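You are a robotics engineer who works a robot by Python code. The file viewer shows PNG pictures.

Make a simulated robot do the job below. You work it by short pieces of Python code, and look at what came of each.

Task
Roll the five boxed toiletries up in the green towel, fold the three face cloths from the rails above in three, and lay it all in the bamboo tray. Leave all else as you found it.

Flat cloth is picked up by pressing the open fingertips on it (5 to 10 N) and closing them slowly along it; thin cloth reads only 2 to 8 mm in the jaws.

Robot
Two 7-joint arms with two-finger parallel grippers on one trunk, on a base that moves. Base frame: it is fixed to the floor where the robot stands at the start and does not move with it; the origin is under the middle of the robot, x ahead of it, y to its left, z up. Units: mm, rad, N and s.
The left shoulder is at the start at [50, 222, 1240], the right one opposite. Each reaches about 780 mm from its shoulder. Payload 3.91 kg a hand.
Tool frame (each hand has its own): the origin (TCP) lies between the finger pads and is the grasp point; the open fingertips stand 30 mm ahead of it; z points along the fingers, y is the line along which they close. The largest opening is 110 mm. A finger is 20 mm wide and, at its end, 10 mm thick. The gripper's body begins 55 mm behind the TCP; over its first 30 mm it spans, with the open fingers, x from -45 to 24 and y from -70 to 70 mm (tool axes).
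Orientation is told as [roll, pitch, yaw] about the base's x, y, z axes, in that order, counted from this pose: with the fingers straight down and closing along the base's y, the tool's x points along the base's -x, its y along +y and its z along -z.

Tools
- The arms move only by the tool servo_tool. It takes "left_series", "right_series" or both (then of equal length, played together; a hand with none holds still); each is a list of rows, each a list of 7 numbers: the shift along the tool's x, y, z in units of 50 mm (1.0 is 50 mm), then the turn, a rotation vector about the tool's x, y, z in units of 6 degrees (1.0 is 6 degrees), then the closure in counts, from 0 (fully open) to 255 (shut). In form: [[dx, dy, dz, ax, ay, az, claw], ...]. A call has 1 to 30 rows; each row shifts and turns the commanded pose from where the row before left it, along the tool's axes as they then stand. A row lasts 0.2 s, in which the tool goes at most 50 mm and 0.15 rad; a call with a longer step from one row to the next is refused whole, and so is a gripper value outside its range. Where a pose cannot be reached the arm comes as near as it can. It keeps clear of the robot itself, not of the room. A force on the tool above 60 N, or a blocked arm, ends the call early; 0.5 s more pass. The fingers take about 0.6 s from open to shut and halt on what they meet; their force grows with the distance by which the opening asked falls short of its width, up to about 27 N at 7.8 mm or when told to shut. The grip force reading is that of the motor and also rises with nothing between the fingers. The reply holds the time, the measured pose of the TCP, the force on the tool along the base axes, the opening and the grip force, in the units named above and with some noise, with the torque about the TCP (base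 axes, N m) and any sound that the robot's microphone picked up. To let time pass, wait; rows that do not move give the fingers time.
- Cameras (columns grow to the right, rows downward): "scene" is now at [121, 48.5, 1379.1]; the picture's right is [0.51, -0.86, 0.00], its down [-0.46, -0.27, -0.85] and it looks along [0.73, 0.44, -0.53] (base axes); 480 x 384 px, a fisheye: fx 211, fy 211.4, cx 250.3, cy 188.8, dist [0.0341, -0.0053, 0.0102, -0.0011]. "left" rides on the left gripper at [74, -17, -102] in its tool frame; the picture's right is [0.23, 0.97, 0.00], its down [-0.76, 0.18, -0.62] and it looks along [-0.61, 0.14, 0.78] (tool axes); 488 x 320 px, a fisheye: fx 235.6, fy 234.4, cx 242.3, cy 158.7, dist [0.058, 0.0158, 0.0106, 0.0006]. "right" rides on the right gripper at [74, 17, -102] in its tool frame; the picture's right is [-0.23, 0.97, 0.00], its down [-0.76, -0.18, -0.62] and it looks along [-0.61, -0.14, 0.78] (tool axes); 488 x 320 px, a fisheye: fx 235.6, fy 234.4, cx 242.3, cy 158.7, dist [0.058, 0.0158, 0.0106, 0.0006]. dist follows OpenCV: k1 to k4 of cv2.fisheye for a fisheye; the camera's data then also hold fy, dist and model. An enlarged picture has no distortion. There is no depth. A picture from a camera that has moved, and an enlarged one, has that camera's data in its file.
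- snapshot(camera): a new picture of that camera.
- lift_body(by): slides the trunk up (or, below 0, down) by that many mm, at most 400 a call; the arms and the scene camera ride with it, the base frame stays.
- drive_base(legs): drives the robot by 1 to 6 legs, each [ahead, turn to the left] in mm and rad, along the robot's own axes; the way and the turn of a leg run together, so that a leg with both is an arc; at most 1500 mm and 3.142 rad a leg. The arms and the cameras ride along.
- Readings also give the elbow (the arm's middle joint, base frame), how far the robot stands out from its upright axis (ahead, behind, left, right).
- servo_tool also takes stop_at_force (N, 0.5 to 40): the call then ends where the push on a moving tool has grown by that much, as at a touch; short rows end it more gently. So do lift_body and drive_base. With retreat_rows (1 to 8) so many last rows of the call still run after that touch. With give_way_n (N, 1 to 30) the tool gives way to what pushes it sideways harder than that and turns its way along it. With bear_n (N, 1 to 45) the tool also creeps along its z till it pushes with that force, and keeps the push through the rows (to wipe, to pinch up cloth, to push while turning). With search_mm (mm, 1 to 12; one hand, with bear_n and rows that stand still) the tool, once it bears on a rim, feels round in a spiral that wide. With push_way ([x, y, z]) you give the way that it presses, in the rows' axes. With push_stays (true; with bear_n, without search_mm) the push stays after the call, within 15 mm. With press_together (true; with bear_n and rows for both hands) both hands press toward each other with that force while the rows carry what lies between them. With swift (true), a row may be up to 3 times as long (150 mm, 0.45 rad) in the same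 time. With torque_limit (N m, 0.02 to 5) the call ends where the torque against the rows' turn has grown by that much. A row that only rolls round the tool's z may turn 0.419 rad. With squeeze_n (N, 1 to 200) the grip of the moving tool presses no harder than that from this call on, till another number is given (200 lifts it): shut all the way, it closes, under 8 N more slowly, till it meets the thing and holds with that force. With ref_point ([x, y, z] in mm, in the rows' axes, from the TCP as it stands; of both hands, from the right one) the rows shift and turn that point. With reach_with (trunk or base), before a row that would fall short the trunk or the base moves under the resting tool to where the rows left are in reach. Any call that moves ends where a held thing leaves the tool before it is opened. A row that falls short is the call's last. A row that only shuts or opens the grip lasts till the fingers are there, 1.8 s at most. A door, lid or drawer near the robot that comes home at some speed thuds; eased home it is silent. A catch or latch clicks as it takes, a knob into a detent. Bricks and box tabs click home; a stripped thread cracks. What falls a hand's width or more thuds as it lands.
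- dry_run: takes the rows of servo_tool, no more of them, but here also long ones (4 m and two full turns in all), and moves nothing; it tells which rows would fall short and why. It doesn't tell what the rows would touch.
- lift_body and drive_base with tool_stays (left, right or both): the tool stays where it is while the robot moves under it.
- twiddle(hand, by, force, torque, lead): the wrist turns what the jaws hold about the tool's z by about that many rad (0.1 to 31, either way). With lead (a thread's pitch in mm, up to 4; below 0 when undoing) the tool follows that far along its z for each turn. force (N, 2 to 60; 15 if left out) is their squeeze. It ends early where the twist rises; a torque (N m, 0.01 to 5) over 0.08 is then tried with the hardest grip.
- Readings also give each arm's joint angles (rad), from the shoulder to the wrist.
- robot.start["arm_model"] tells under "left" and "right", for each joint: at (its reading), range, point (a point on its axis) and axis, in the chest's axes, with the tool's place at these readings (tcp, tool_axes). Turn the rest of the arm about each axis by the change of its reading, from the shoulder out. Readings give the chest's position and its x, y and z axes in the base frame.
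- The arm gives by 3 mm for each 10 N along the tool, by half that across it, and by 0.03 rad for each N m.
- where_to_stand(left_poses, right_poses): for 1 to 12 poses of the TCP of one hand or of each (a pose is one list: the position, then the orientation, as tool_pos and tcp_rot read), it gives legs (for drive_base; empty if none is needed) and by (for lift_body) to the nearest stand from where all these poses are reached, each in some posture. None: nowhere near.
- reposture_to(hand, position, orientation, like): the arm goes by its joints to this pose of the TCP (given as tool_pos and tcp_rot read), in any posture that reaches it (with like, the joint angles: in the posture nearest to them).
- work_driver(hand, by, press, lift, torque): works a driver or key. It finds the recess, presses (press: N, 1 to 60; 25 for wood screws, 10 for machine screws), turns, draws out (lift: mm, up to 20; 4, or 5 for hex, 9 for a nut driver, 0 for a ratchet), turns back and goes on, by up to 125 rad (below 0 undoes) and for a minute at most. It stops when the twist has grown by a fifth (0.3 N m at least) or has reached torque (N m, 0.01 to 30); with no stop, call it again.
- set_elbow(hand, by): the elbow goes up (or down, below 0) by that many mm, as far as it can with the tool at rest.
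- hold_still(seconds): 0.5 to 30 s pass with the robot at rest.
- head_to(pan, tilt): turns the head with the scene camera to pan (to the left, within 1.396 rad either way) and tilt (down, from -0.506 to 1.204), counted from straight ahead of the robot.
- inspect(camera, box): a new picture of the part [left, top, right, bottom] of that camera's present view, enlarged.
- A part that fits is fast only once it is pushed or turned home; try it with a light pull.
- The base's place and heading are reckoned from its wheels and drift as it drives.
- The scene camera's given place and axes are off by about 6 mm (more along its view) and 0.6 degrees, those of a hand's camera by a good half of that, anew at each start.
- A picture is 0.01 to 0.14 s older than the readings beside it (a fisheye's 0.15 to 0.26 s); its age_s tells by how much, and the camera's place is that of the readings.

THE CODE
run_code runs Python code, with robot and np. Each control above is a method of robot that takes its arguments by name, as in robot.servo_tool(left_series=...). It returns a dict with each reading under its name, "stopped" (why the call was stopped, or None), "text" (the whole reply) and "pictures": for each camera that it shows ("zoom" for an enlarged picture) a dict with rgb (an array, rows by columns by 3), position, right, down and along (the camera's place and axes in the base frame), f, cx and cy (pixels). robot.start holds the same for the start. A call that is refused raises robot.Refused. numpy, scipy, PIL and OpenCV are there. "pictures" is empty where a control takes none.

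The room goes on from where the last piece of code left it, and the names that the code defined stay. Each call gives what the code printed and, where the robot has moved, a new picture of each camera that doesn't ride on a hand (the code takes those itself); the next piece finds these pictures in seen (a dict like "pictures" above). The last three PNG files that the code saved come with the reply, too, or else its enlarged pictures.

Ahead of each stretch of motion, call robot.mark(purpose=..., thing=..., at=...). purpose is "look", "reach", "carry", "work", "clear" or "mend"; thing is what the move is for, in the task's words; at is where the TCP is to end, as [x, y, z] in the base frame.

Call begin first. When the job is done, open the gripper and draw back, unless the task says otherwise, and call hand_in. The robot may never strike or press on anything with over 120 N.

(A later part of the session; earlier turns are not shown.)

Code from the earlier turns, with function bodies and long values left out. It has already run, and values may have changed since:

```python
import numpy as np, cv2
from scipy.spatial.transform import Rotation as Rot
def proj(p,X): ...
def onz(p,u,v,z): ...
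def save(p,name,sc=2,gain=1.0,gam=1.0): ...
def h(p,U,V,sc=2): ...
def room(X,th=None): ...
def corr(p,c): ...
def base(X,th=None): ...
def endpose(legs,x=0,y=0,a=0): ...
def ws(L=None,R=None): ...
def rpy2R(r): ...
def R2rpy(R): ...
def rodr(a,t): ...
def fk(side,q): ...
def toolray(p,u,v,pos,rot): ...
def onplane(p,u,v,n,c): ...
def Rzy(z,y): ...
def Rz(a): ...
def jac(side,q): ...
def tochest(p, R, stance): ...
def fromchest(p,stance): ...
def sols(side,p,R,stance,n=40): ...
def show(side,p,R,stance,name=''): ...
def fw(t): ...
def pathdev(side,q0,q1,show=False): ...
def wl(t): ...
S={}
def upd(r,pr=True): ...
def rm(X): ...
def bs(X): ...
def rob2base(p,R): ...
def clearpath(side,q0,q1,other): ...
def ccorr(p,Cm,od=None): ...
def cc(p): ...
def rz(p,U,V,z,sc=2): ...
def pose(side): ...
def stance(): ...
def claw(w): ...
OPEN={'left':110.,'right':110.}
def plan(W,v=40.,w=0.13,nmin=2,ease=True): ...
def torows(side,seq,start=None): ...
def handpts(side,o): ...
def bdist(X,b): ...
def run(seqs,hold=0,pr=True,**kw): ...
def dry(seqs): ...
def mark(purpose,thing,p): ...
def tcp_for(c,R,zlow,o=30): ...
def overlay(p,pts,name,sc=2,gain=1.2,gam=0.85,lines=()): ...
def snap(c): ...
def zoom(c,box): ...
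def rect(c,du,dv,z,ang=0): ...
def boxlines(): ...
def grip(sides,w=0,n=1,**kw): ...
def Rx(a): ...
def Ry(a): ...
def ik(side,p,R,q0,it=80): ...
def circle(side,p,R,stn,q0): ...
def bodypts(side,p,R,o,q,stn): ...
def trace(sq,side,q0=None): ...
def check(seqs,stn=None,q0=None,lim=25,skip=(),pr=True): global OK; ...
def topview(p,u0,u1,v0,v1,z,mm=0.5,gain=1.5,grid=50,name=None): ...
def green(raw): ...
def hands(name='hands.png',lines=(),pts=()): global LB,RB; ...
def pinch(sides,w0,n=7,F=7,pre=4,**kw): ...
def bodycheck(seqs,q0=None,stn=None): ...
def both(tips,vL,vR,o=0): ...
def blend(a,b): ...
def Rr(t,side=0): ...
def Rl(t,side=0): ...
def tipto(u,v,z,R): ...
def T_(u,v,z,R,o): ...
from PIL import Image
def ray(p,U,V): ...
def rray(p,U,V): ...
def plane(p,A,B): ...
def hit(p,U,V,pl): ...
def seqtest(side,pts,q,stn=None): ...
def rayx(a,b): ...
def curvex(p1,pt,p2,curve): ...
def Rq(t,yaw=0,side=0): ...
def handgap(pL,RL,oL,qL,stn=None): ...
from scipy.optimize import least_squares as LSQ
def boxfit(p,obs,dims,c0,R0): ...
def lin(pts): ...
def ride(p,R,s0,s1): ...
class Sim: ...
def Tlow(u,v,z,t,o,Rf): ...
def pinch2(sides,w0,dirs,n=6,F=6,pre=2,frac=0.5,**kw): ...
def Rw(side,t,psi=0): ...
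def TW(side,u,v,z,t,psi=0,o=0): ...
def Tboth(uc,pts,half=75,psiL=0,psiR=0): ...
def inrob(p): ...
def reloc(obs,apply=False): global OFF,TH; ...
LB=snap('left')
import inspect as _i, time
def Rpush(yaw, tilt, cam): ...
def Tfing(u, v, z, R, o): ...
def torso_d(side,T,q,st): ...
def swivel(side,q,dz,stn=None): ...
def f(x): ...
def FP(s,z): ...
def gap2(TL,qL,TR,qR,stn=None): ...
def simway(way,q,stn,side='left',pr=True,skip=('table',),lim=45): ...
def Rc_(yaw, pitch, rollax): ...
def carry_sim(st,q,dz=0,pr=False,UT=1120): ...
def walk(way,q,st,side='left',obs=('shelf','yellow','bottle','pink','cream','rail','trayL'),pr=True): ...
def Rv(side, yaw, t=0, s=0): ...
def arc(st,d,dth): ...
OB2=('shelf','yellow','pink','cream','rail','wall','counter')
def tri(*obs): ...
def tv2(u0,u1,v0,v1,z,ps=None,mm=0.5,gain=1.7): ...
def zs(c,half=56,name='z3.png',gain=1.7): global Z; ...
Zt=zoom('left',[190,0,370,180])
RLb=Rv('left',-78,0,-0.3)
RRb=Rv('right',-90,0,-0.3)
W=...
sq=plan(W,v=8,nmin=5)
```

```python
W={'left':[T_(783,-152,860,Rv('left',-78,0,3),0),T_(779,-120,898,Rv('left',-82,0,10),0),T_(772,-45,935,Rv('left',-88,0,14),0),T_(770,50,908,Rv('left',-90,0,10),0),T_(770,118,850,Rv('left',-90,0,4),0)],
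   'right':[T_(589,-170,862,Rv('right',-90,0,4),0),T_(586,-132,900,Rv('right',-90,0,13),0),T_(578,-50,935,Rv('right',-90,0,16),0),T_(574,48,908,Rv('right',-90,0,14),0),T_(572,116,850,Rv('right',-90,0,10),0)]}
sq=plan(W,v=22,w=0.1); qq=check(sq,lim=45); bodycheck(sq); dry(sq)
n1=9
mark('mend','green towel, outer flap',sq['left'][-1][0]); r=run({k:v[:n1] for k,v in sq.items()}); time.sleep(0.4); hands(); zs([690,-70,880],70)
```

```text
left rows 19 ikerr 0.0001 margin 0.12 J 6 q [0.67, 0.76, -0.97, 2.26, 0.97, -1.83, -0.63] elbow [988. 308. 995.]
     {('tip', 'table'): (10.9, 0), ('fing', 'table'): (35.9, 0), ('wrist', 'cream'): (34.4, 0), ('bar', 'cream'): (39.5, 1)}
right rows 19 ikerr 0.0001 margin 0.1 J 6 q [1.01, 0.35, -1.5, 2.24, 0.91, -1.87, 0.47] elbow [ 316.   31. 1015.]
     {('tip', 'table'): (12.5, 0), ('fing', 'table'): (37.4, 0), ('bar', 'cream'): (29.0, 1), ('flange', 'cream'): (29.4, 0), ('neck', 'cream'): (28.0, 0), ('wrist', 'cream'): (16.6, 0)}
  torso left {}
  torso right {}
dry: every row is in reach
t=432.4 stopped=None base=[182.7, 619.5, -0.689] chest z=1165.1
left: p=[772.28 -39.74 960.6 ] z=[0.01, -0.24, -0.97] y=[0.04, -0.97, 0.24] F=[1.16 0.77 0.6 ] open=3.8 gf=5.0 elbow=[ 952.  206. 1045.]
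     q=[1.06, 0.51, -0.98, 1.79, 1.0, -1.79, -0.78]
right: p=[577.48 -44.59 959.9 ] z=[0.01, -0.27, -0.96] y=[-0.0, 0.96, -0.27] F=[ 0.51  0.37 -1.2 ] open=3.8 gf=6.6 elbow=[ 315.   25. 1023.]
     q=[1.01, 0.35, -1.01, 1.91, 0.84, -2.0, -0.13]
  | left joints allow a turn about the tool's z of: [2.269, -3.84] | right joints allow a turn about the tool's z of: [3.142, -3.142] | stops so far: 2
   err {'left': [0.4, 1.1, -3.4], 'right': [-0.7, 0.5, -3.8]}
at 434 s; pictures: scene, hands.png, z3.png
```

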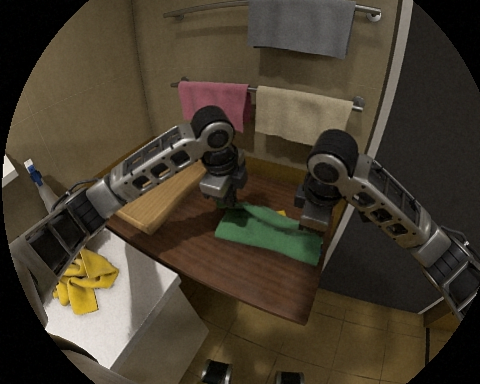

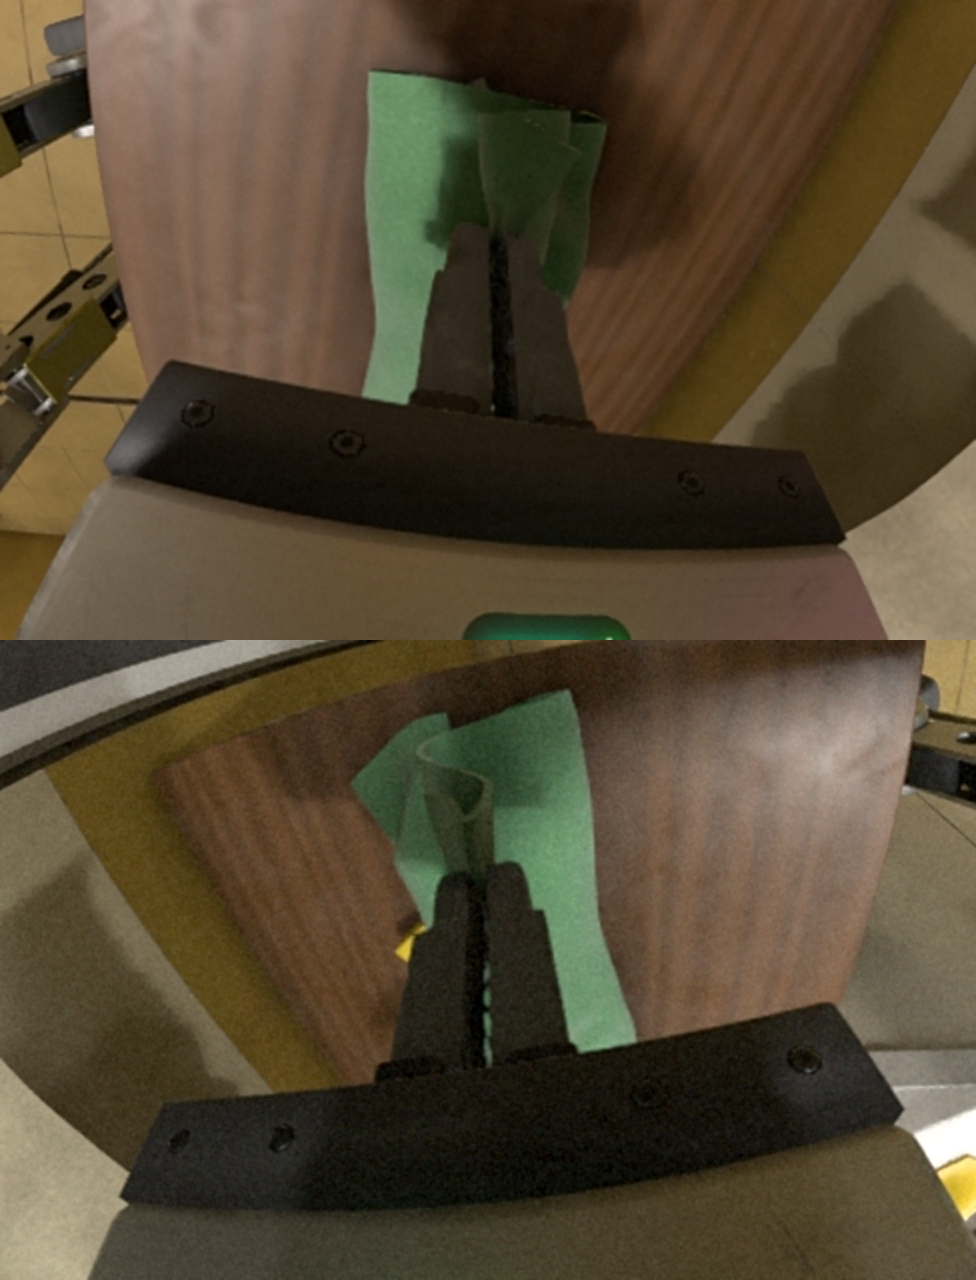

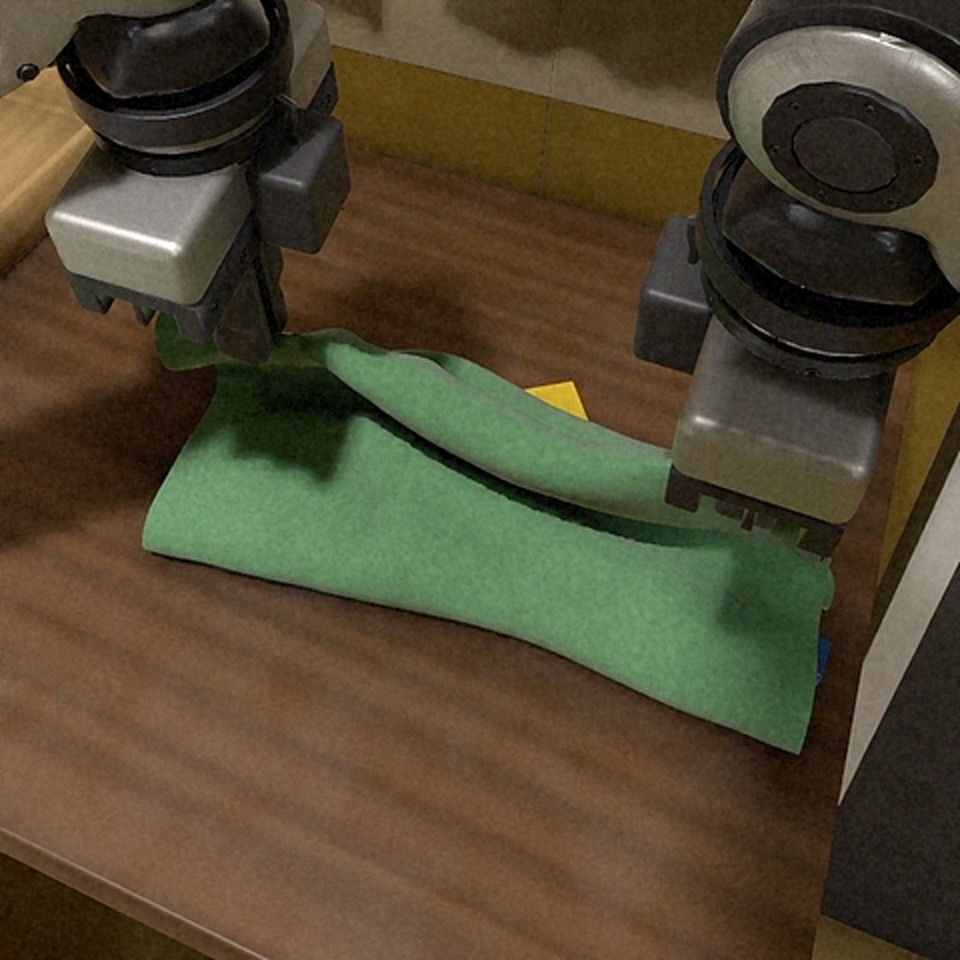

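```python
r=run({k:v[n1:] for k,v in sq.items()}); time.sleep(0.4); hands(); zs([690,-20,850],75)
```

```text
t=440.0 stopped=None base=[182.7, 619.5, -0.689] chest z=1165.0
left: p=[770.61 120.39 879.7 ] z=[-0.01, -0.08, -1.0] y=[-0.0, -1.0, 0.08] F=[-0.7  -0.98  2.5 ] open=3.8 gf=5.1 elbow=[1008.  297. 1031.]
     q=[0.86, 0.84, -1.18, 2.26, 1.05, -1.69, -0.55]
right: p=[571.85 121.18 878.5 ] z=[-0.0, -0.18, -0.98] y=[0.0, 0.98, -0.18] F=[ 0.66 -0.1   0.2 ] open=3.8 gf=6.3 elbow=[ 324.    8. 1057.]
     q=[1.19, 0.35, -1.66, 2.24, 1.01, -1.73, 0.58]
  | left joints allow a turn about the tool's z of: [2.618, -3.665] | right joints allow a turn about the tool's z of: [2.618, -3.84] | stops so far: 2
   err {'left': [0.6, 0.3, -0.2], 'right': [-0.2, -0.0, -1.0]}
at 440 s; pictures: scene, hands.png, z3.png
```

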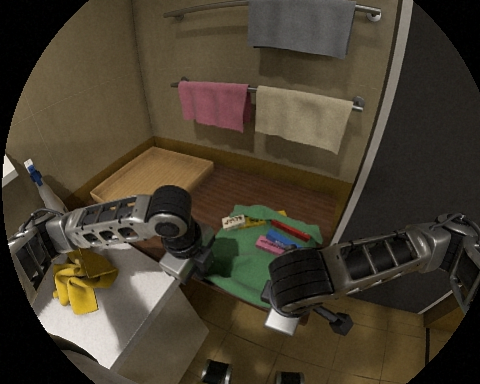

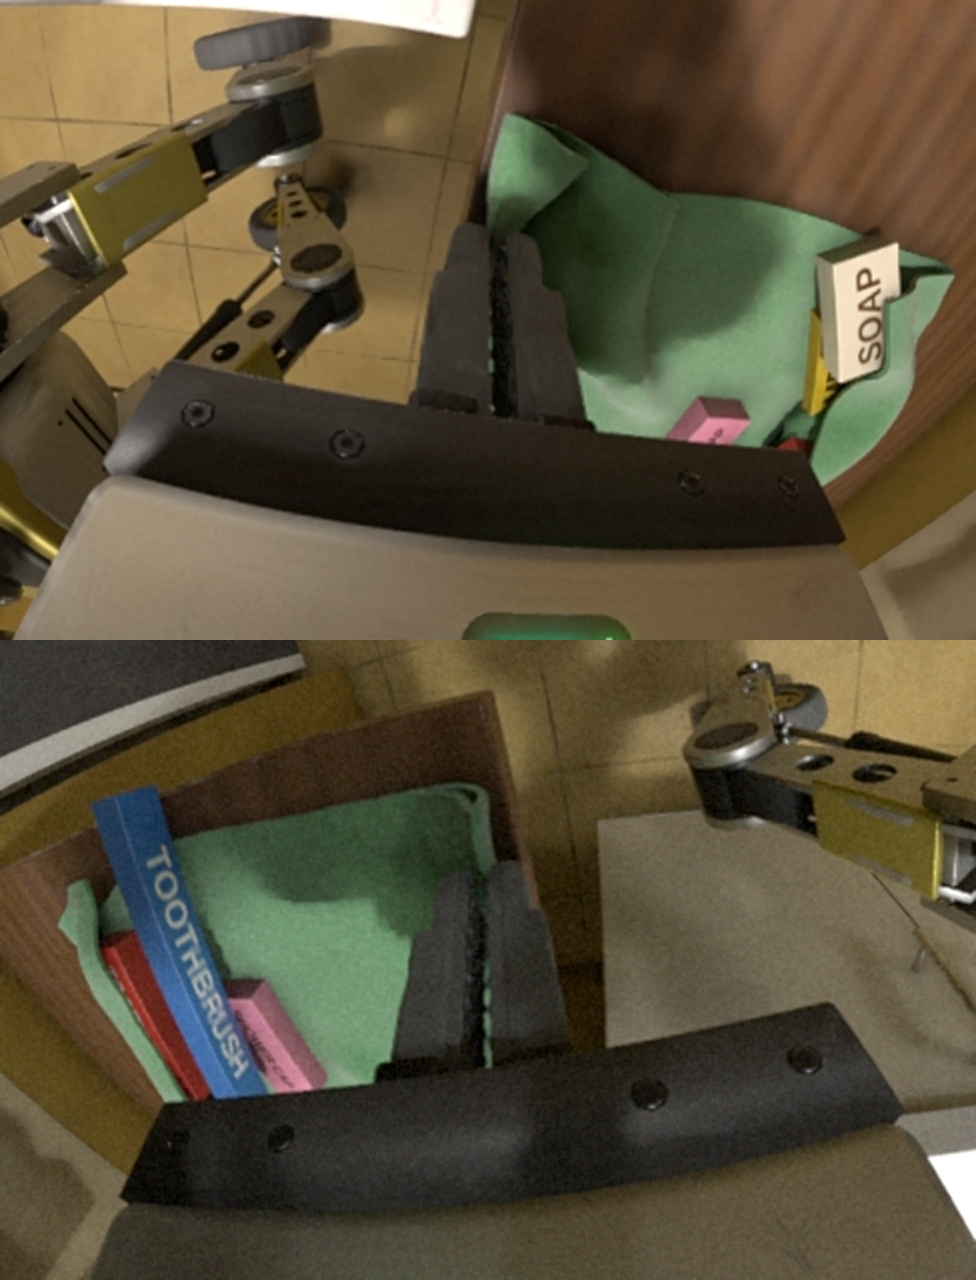

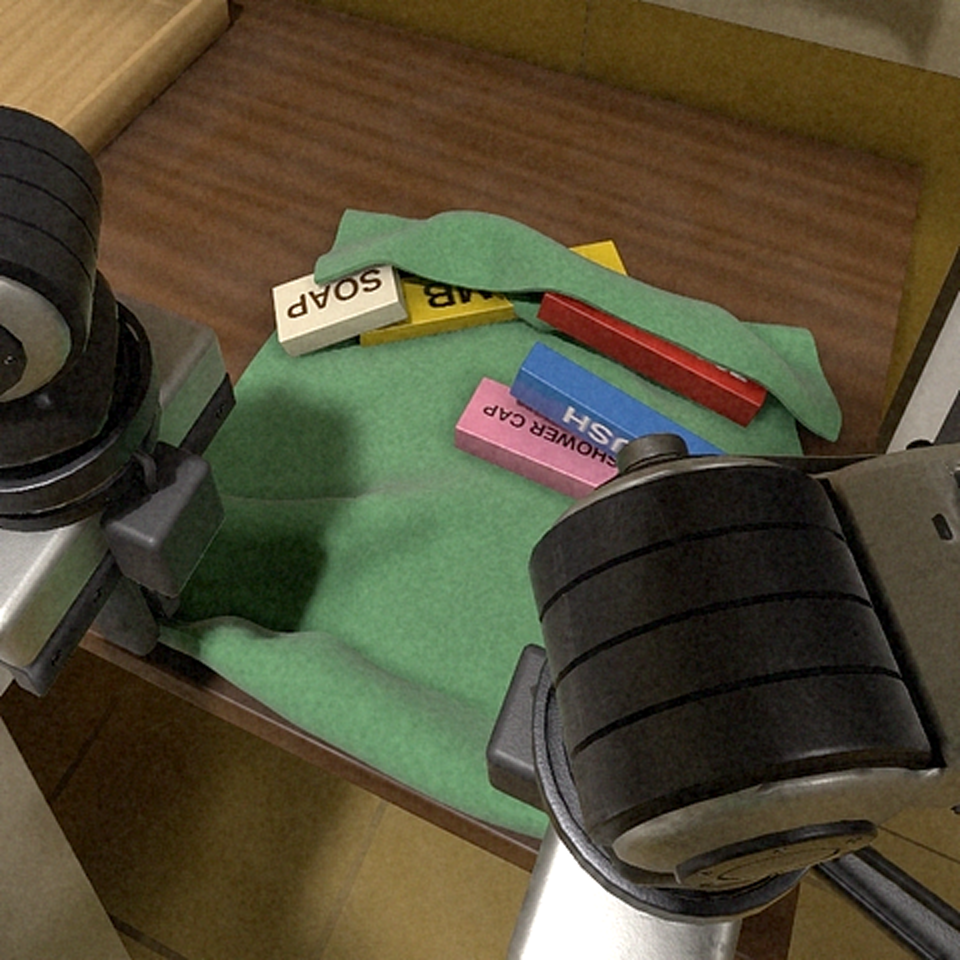

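```python
pl=pose('left'); pr_=pose('right')
sq0={'left':[(pl[0]+[0,0,-3],pl[1],14),(pl[0]+[0,2,-3],pl[1],26)],'right':[(pr_[0]+[0,0,-3],pr_[1],14),(pr_[0]+[0,2,-3],pr_[1],26)]}; OPEN.update(left=26,right=26)
W={'left':[(pl[0]+[0,0,25],pl[1],30),T_(800,20,925,Rv('left',-85,0,14),45)],'right':[(pr_[0]+[0,0,25],pr_[1],30),T_(560,10,925,Rv('right',-90,0,20),45)]}
sq=plan(W,v=35)
for s_ in sq: sq[s_]=sq0[s_]+sq[s_]
qq=check(sq,lim=45); mark('clear','green towel',sq['left'][-1][0]); r=run(sq); time.sleep(0.4); hands(); zs([680,-20,850],75); tv2(480,860,-220,160,842,mm=0.6)
```

```text
left rows 8 ikerr 0.0001 margin 0.2 J 4 q [1.05, 0.77, -1.05, 2.08, 1.1, -1.72, -0.62] elbow [1003.  259. 1061.]
     {('tip', 'table'): (16.2, 0), ('fing', 'table'): (43.3, 0), ('elbow', 'shelf'): (32.4, 7)}
right rows 8 ikerr 0.0001 margin 0.18 J 6 q [1.39, 0.49, -1.52, 2.19, 1.09, -1.76, 0.34] elbow [ 286.   -4. 1116.]
     {('tip', 'table'): (14.7, 0), ('fing', 'table'): (40.5, 0)}
t=442.2 stopped=None base=[182.7, 619.5, -0.689] chest z=1164.3
left: p=[799.64  25.97 953.7 ] z=[0.02, -0.24, -0.97] y=[0.08, -0.97, 0.24] F=[0.03 1.94 1.2 ] open=43.7 gf=0.0 elbow=[1001.  258. 1060.]
     q=[1.05, 0.76, -1.05, 2.06, 1.1, -1.73, -0.63]
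right: p=[560.04  19.73 954.  ] z=[-0.0, -0.34, -0.94] y=[0.0, 0.94, -0.34] F=[ 0.42  1.79 -1.9 ] open=44.0 gf=0.1 elbow=[ 287.   -7. 1144.]
     q=[1.5, 0.49, -1.62, 2.18, 1.15, -1.67, 0.38]
  | left joints allow a turn about the tool's z of: [2.443, -3.84] | right joints allow a turn about the tool's z of: [2.793, -3.491] | stops so far: 2
   err {'left': [0.3, -1.3, -0.4], 'right': [0.0, -0.5, 0.8]}
at 443 s; pictures: scene, hands.png, z3.png, tv.png
```

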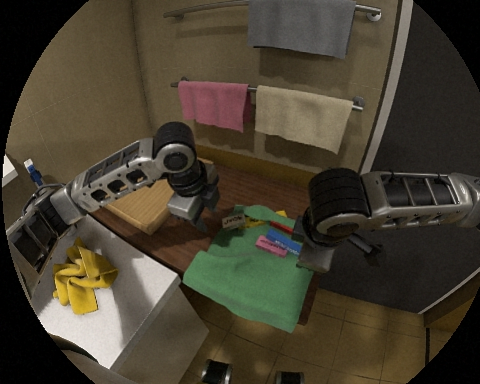

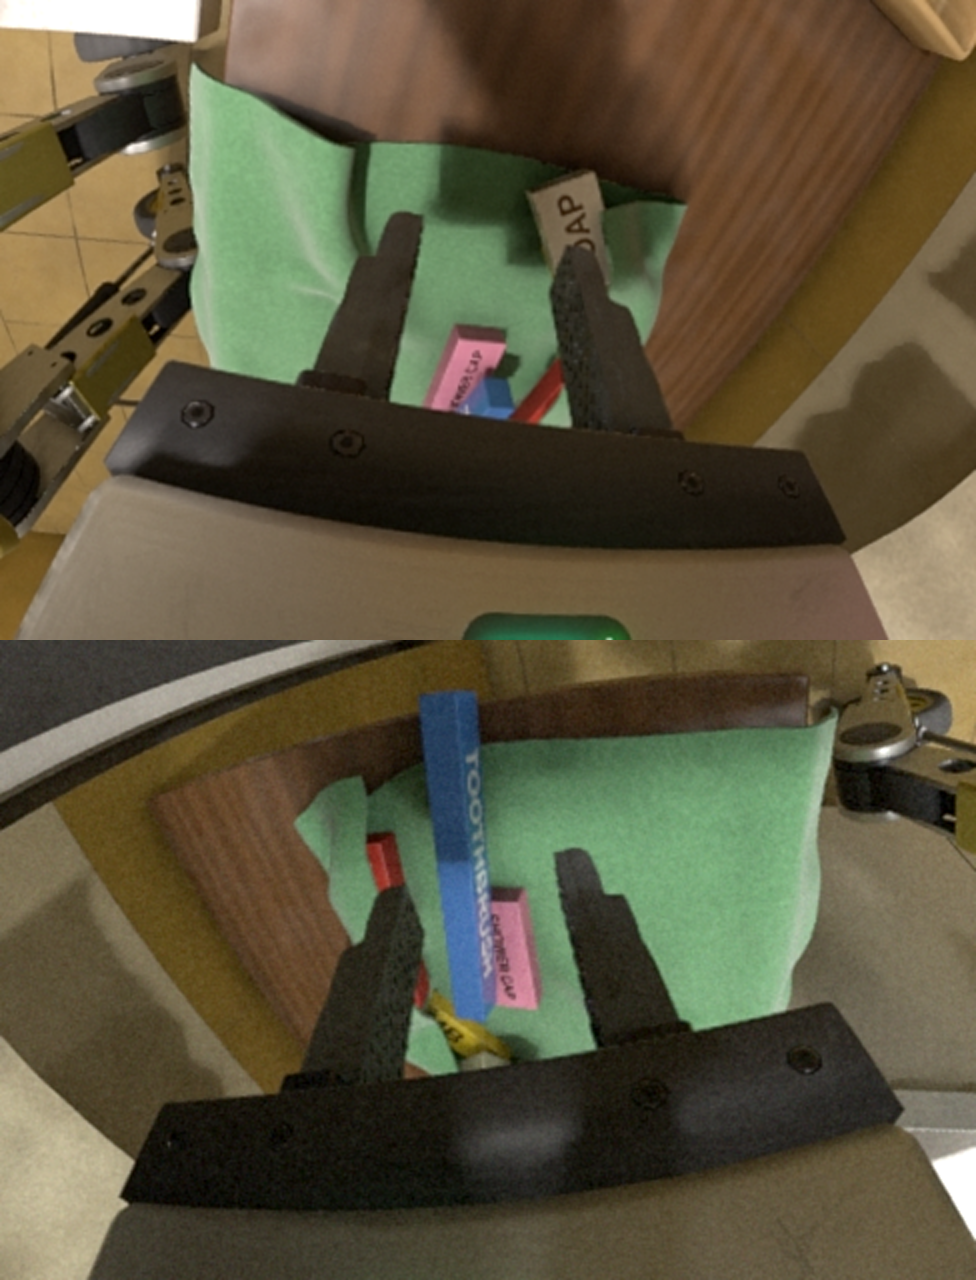

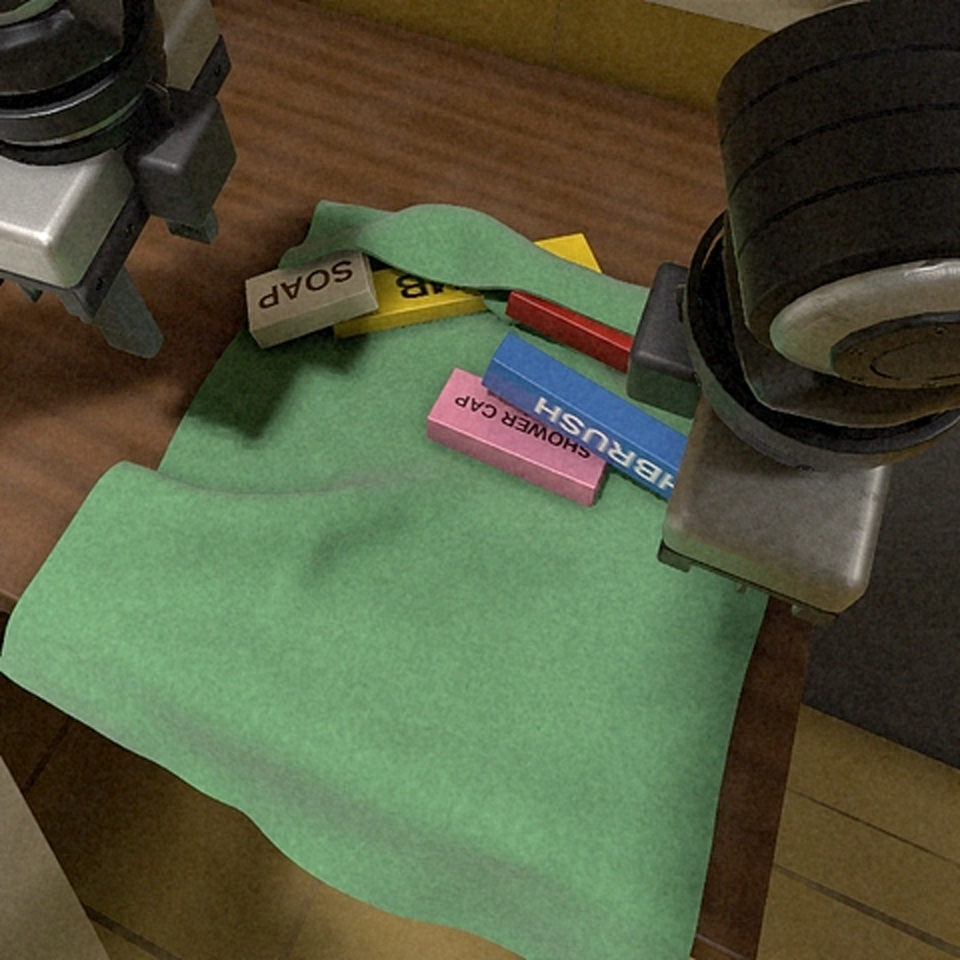

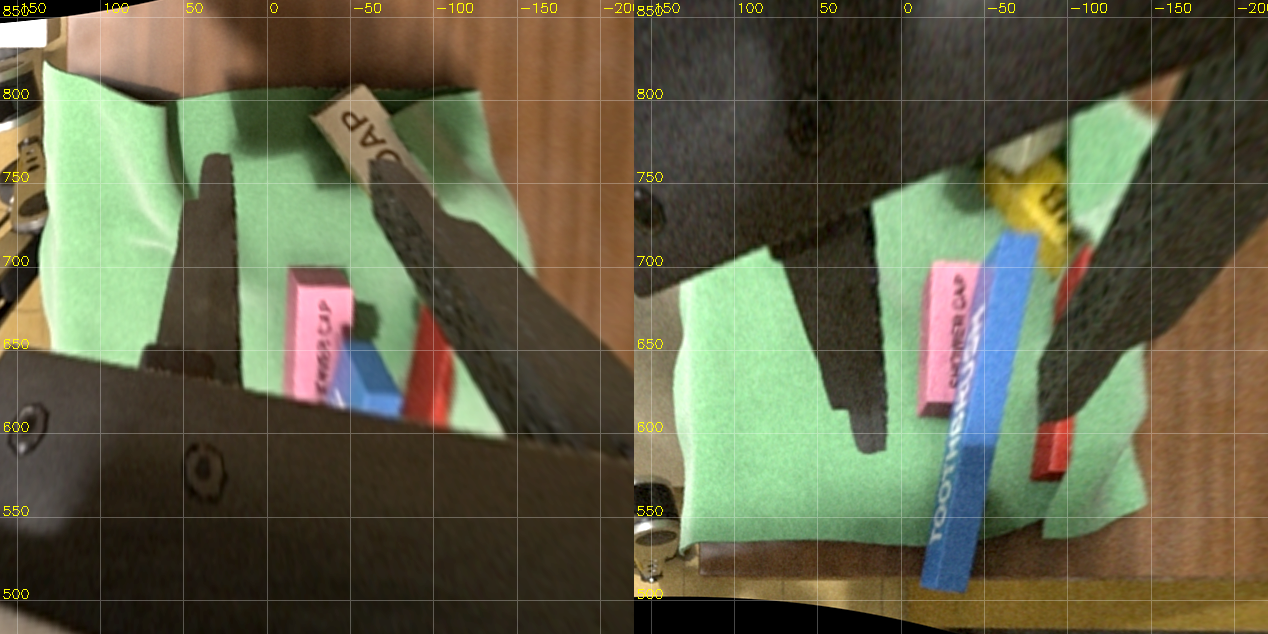

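```python
Za=zs([800,135,820],22,name=None); Zb=zs([540,135,820],22,name=None); Zc=zs([715,-105,845],30,name=None)
Zd=zoom('left',[60,0,160,100]); Ze=zoom('right',[365,0,465,100]); Zf=zoom('left',[250,70,370,190])
Image.fromarray(np.vstack([np.hstack([overlay(p,[],None,sc=1,gain=1.8)[:480,:480] for p in row]) for row in((Za,Zb,Zc),(Zd,Ze,Zf))])).save('z.png')
overlay(Zc,[],'z2.png',gain=1.6)
```

```text
at 443 s; pictures: z.png, z2.png
```

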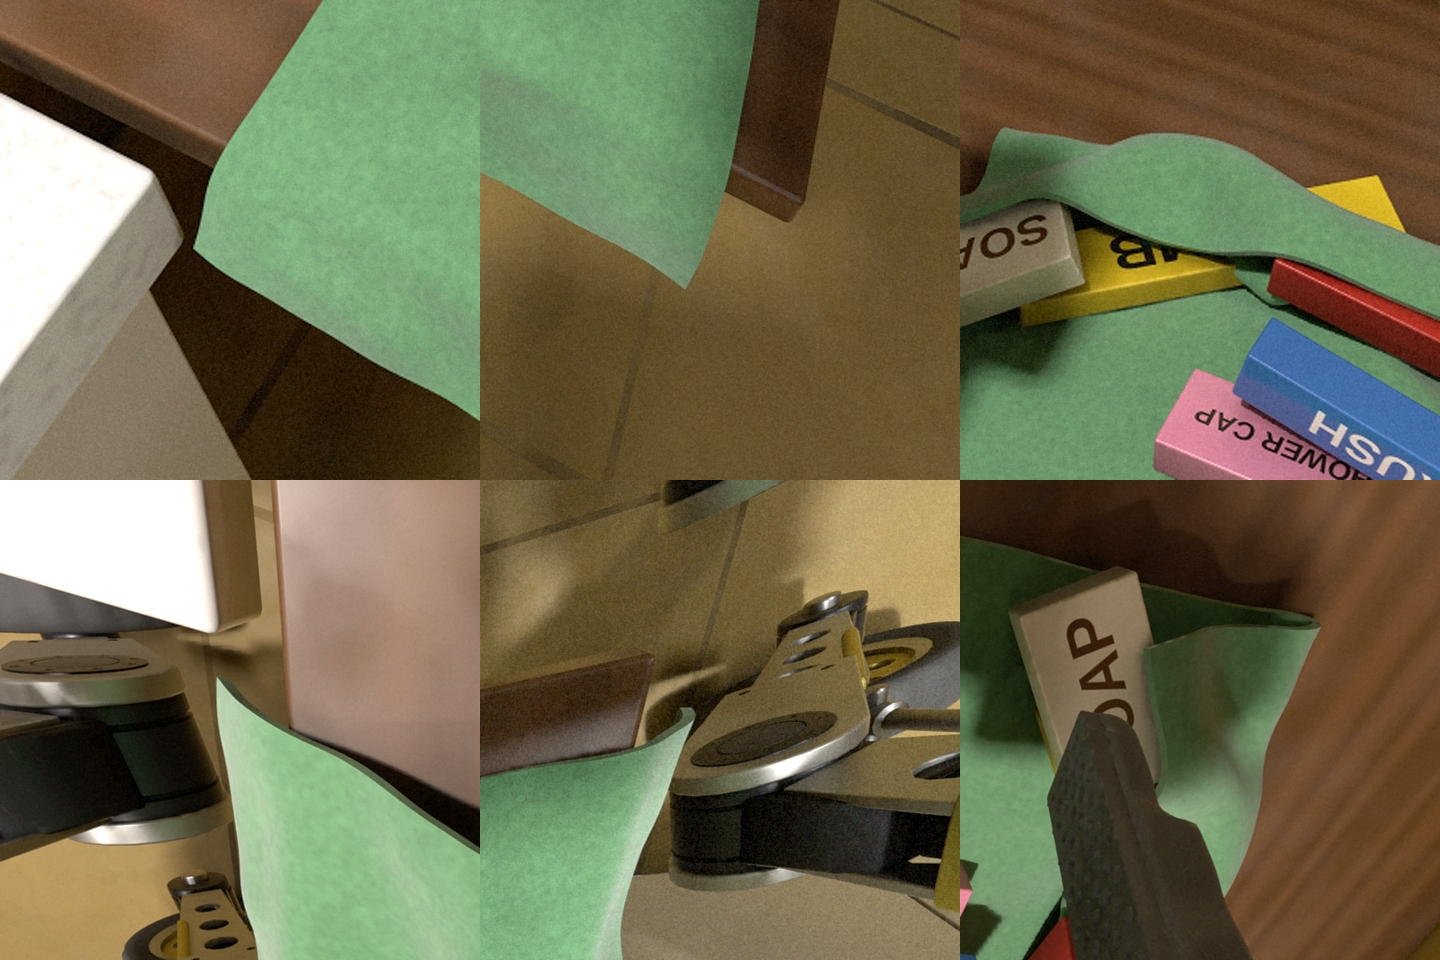

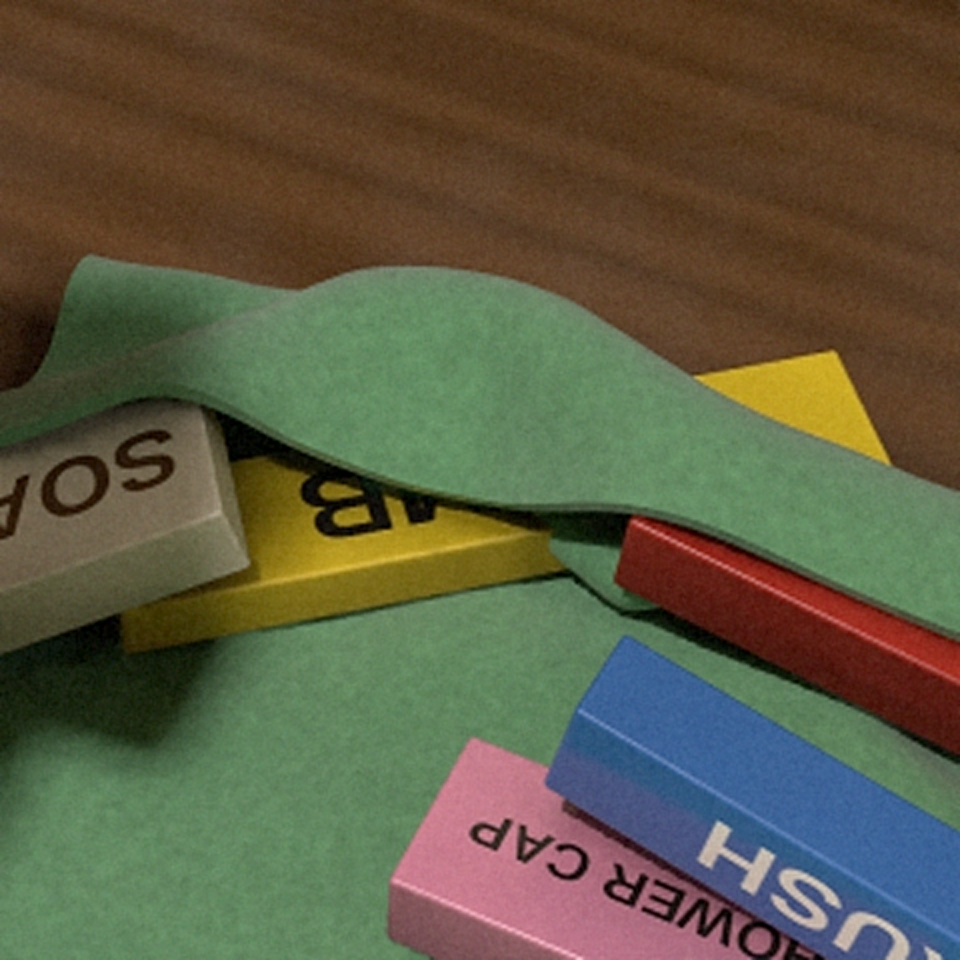

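```python
print('near-left corner',tri((Za,390,494),(Zd,436,394)),'near-right corner',tri((Zb,412,576),(Ze,424,458)))
print('table edge at left/right', rz(Zd,580,490,830), rz(Ze,346,348,830), rz(Zb,648,402,830))
Zg=zs([660,-60,845],42,name='z.png',gain=1.6)
Zh=zoom('right',[130,10,330,215]); overlay(Zh,[],'z2.png',gain=1.8)
Zi=zoom('left',[195,70,365,225]); overlay(Zi,[],'z3.png',gain=1.8)
```

```text
near-left corner (array([817.5, 142.8, 810.8]), np.float64(0.9)) near-right corner (array([538.8, 145.5, 795.3]), np.float64(1.0))
table edge at left/right [814.93 122.45 830.  ] [516.5 124.1 830. ] [518.47 122.3  830.  ]
at 443 s; pictures: z.png, z2.png, z3.png
```

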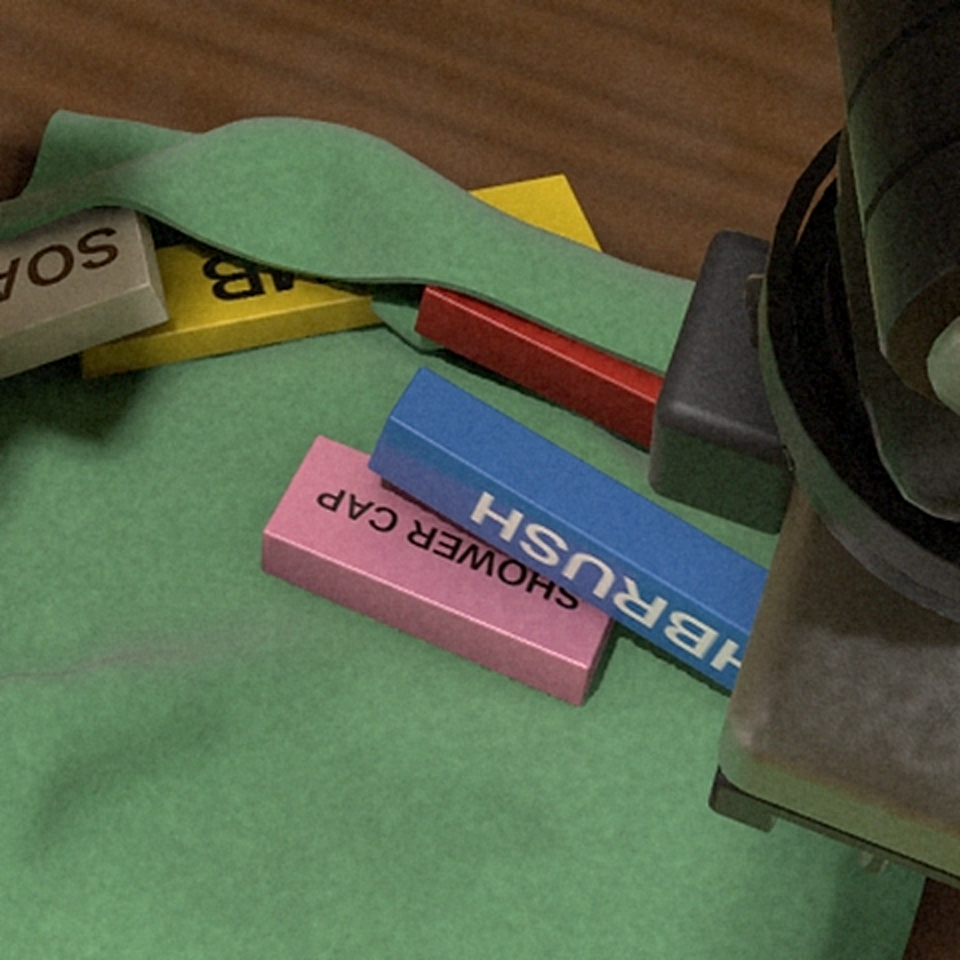

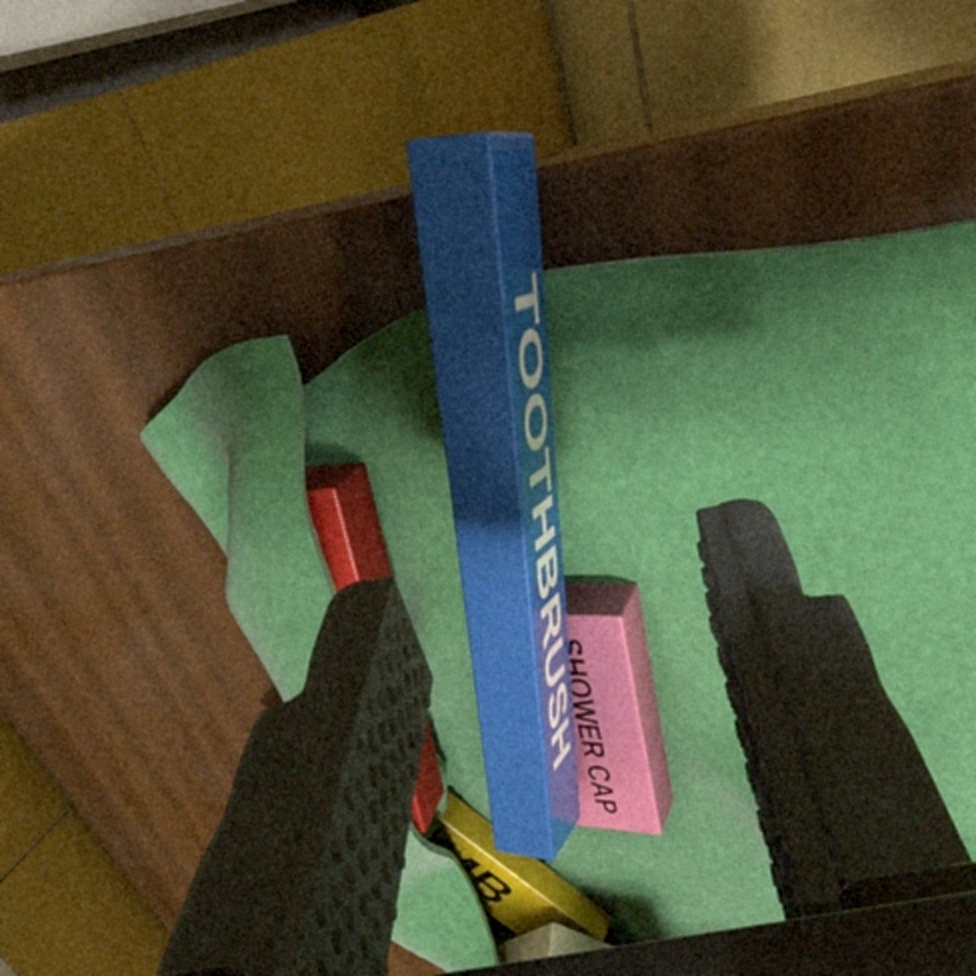

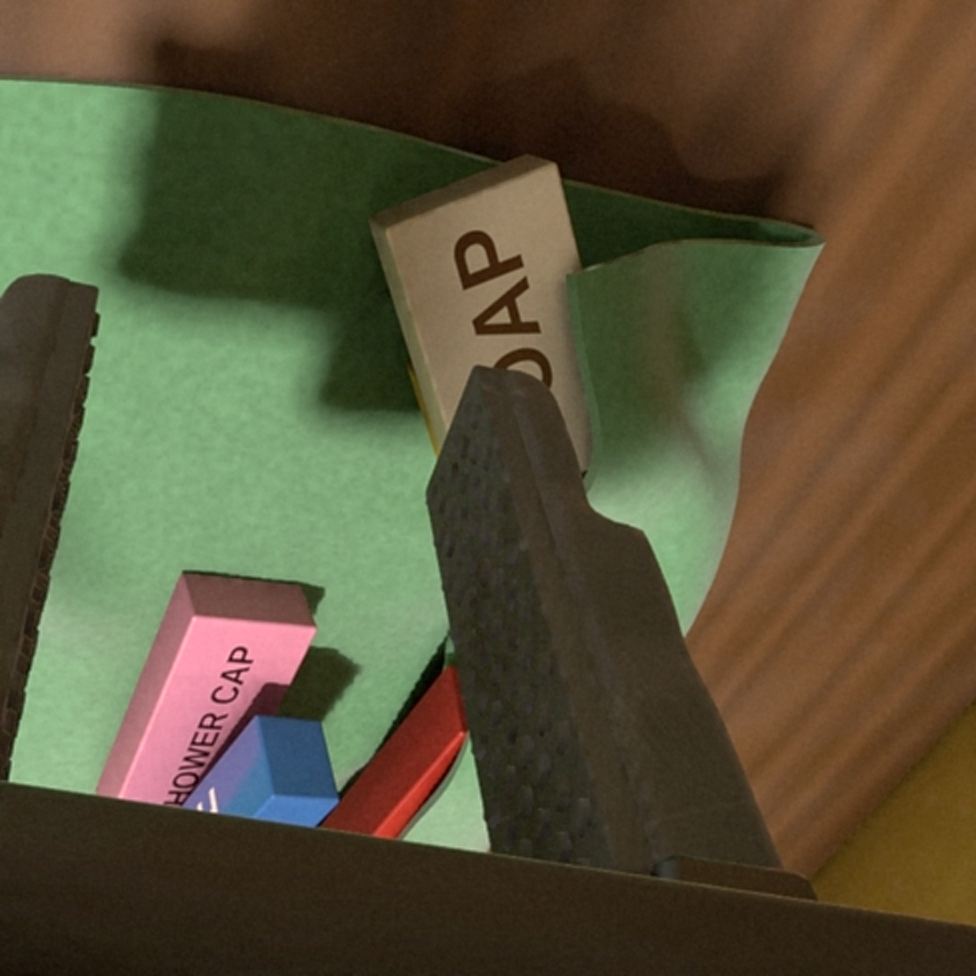

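```python
def boxfit2(obs,dims,c0,R0):
    rs=[rray(p,U,V) for s,p,U,V in obs]
    def f(x):
        R=Rot.from_rotvec(x[3:]).as_matrix()@R0; o=[]
        for (s,*_),(a,d) in zip(obs,rs):
            X=x[:3]+R@(np.array(s)*np.array(dims)/2)-a; o+=list(X-(X@d)*d)
        return o
    r=LSQ(f,np.r_[c0,0,0,0]); R=Rot.from_rotvec(r.x[3:]).as_matrix()@R0
    print('c',r.x[:3].round(1),'yaw/pitch/roll',Rot.from_matrix(R).as_euler('ZYX',degrees=True).round(1),'res',np.abs(r.fun).max().round(1)); return r.x[:3],R
I3=np.eye(3)  # box axes: x length (+u), y width (+v = near), z up
print('brush',end=' '); Bb=boxfit2([((-1,-1,1),Zh,408,140),((-1,1,1),Zh,487,133),((-1,1,-1),Zh,532,132),((1,1,1),Zh,552,860),((1,-1,1),Zh,497,853),((1,-1,1),Zg,421,367),((1,1,1),Zg,390,415),((1,1,-1),Zg,370,466),((1,-1,1),Zi,338,797),((1,1,1),Zi,272,797),((1,1,-1),Zi,258,717),((1,-1,-1),Zi,320,718)],(170,15,21),(590,-40,850),I3)
print('cap',end=' '); Bk=boxfit2([((1,-1,1),Zg,319,436),((1,1,1),Zg,263,534),((-1,1,1),Zg,589,667),((-1,1,-1),Zg,582,704),((-1,1,1),Zh,622,614),((1,1,1),Zh,661,835),((1,1,1),Zi,195,616),((1,-1,1),Zi,316,627),((1,1,-1),Zi,184,572)],(80,32,13.5),(650,-30,840),I3)
print('soap',end=' '); Bs=boxfit2([((1,1,1),Zi,385,228),((1,-1,1),Zi,556,163),((1,1,-1),Zi,370,217),((1,-1,-1),Zi,527,155),((-1,1,1),Zg,153,287),((-1,1,-1),Zg,168,321),((-1,-1,1),Zg,134,208)],(63,34,12),(775,-60,850),Rz(0.6))
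print('comb',end=' '); Bc=boxfit2([((1,1,1),Zg,82,351),((1,1,-1),Zg,86,376),((-1,-1,1),Zg,564,175),((1,1,1),Zh,611,918)],(140,28.5,11),(715,-100,840),Rz(0.7))
print('paste',end=' '); Bp=boxfit2([((1,1,1),Zg,426,286),((1,1,-1),Zg,416,328),((-1,1,1),Zh,331,489),((-1,1,-1),Zh,364,464),((1,1,1),Zh,424,833),((1,1,-1),Zi,447,668)],(111,25,18),(630,-100,845),I3)
print('towel side edges',[rz(Zi,U,V,833).round() for U,V in((5,80),(250,100),(480,158),(700,210))],[rz(Zh,U,V,833).round() for U,V in((970,222),(760,248),(560,268),(400,320))])
```

```text
brush c [590.7 -32.4 859.1] yaw/pitch/roll [-6.8 -9.5  0.3] res 1.3
cap c [655.1 -30.  842.7] yaw/pitch/roll [-2.  -0.8  0.1] res 1.0
soap c [776.6 -53.9 855.8] yaw/pitch/roll [32.6 11.3  7.9] res 1.9
comb c [ 715.5 -107.   836.3] yaw/pitch/roll [ 36.6   1.6 -17.7] res 2.6
paste c [627.6 -95.1 854.6] yaw/pitch/roll [-3.1 -7.3 -3.3] res 0.4
towel side edges [array([798.,  43., 833.]), array([804.,   0., 833.]), array([804., -48., 833.]), array([ 804., -102.,  833.])] [array([539.,  67., 833.]), array([538.,  28., 833.]), array([535., -15., 833.]), array([541., -58., 833.])]
at 443 s; pictures: none, as the robot has not moved
```

```python
ax=Bb[1][:,0]; gp=Bb[0]-73*ax; RB_=Rv('right',-90-6.8,-9.5,0); print(gp,RB_[:,2].round(2),Bb[1][:,2].round(2))
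tipB=gp-5.5*Bb[1][:,2]
W={'right':[T_(*(tipB-RB_[:,2]*45),RB_,36),T_(*(tipB-RB_[:,2]*25),RB_,34)]}; sq=plan(W,v=[35,20]); qq=check(sq,lim=45); dry(sq)
mark('mend','toothbrush box',T_(*tipB,RB_,0)[0]); r=run(sq,hold=1); time.sleep(0.3)
def boxlines(c,R,d):
    P=lambda a,b,e:c+R@(np.array([a,b,e])*np.array(d)/2)
    return [[P(-1,-1,1),P(1,-1,1),P(1,1,1),P(-1,1,1),P(-1,-1,1)],[P(-1,1,1),P(-1,1,-1),P(-1,-1,-1),P(-1,-1,1)],[P(1,1,1),P(1,1,-1),P(1,-1,-1),P(1,-1,1)]]
RB=snap('right'); overlay(RB,[],'hands.png',lines=boxlines(*Bb,(170,15,21))+boxlines(*Bk,(80,32,13.5)),gain=1.5)
```

```text
[519.17 -23.88 846.99] [ 0.16 -0.02 -0.99] [-0.16  0.01  0.99]
right rows 6 ikerr 0.0001 margin 0.33 J 4 q [1.33, 0.8, -1.56, 2.01, 1.34, -1.32, 0.02] elbow [ 196.   28. 1111.]
     {('tip', 'table'): (35.6, 5)}
dry: every row is in reach
t=444.4 stopped=None base=[182.7, 619.5, -0.689] chest z=1164.3
left: p=[799.73  26.27 953.4 ] z=[0.02, -0.24, -0.97] y=[0.08, -0.97, 0.24] F=[0.37 2.07 1.2 ] open=43.7 gf=0.0 elbow=[1002.  259. 1060.]
     q=[1.05, 0.76, -1.05, 2.07, 1.1, -1.73, -0.63]
right: p=[512.22 -22.46 895.  ] z=[0.17, -0.01, -0.99] y=[0.12, 0.99, 0.0] F=[-0.87 -0.36  0.1 ] open=34.3 gf=0.1 elbow=[ 197.   28. 1108.]
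     q=[1.31, 0.8, -1.55, 2.0, 1.34, -1.33, 0.02]
  | right joints allow a turn about the tool's z of: [2.967, -2.967] | stops so far: 2
   err {'right': [1.2, 0.4, -0.8]}
at 444 s; pictures: scene, hands.png
```

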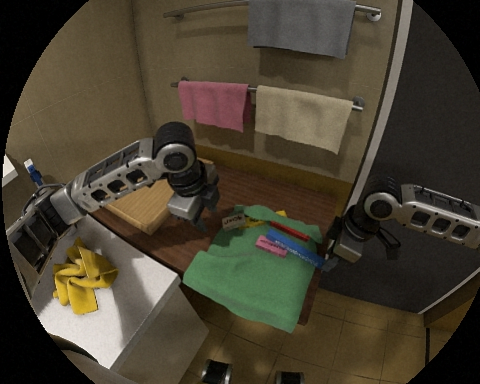

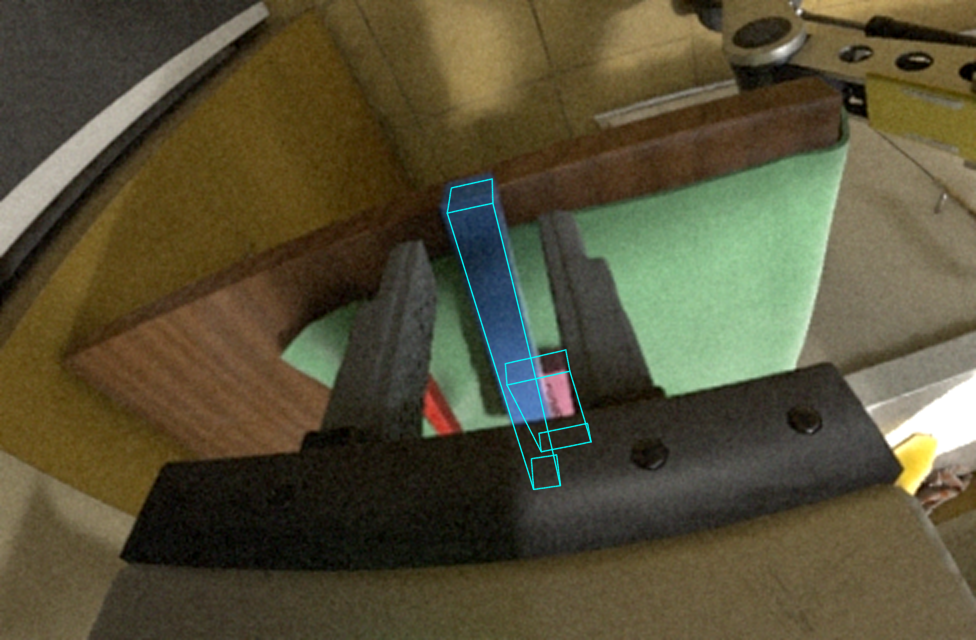

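```python
sq=plan({'right':[T_(*tipB,RB_,30)]},v=12); r=run(sq,pr=False)
r=grip(['right'],0,n=1,squeeze_n=20); print(S['right_opening'],S['right_gripper_force'])
if S['right_opening']>9:
    RB0=Rv('right',-90,0,0)
    sq=plan({'right':[T_(*(tipB+[0,0,30]),RB_,0),T_(508,-90,895,Rv('right',-93,-5,5),0),T_(505,-150,890,Rv('right',-90,-3,10),0)]},v=[15,30,30]); check(sq,lim=30)
    mark('mend','toothbrush box',T_(597,-5,838,RB0,0)[0]); r=run(sq)
    time.sleep(0.3); hands(); Zg=zs([690,-50,845],50,name='z.png',gain=1.6)
```

```text
17.0 18.1
right rows 8 ikerr 0.0 margin 0.51 J 4 q [1.44, 0.68, -1.58, 1.62, 1.31, -1.38, -0.35] elbow [ 232.    8. 1133.]
     {('tip', 'table'): (18.5, 0)}
t=448.5 stopped=None base=[182.7, 619.5, -0.689] chest z=1164.3
left: p=[799.54  26.16 953.8 ] z=[0.02, -0.24, -0.97] y=[0.08, -0.97, 0.24] F=[0.14 1.74 0.8 ] open=43.7 gf=0.0 elbow=[1001.  258. 1060.]
     q=[1.05, 0.76, -1.05, 2.07, 1.1, -1.73, -0.63]
right: p=[ 503.58 -144.81  919.5 ] z=[0.05, -0.17, -0.98] y=[-0.0, 0.99, -0.17] F=[ 1.04  2.33 -2.  ] open=17.0 gf=18.2 elbow=[ 233.    8. 1132.]
     q=[1.44, 0.68, -1.58, 1.62, 1.32, -1.38, -0.35]
  | right joints allow a turn about the tool's z of: [3.84, -2.618] | stops so far: 2
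   err {'right': [0.2, -0.0, -0.0]}
at 448 s; pictures: scene, hands.png, z.png
```

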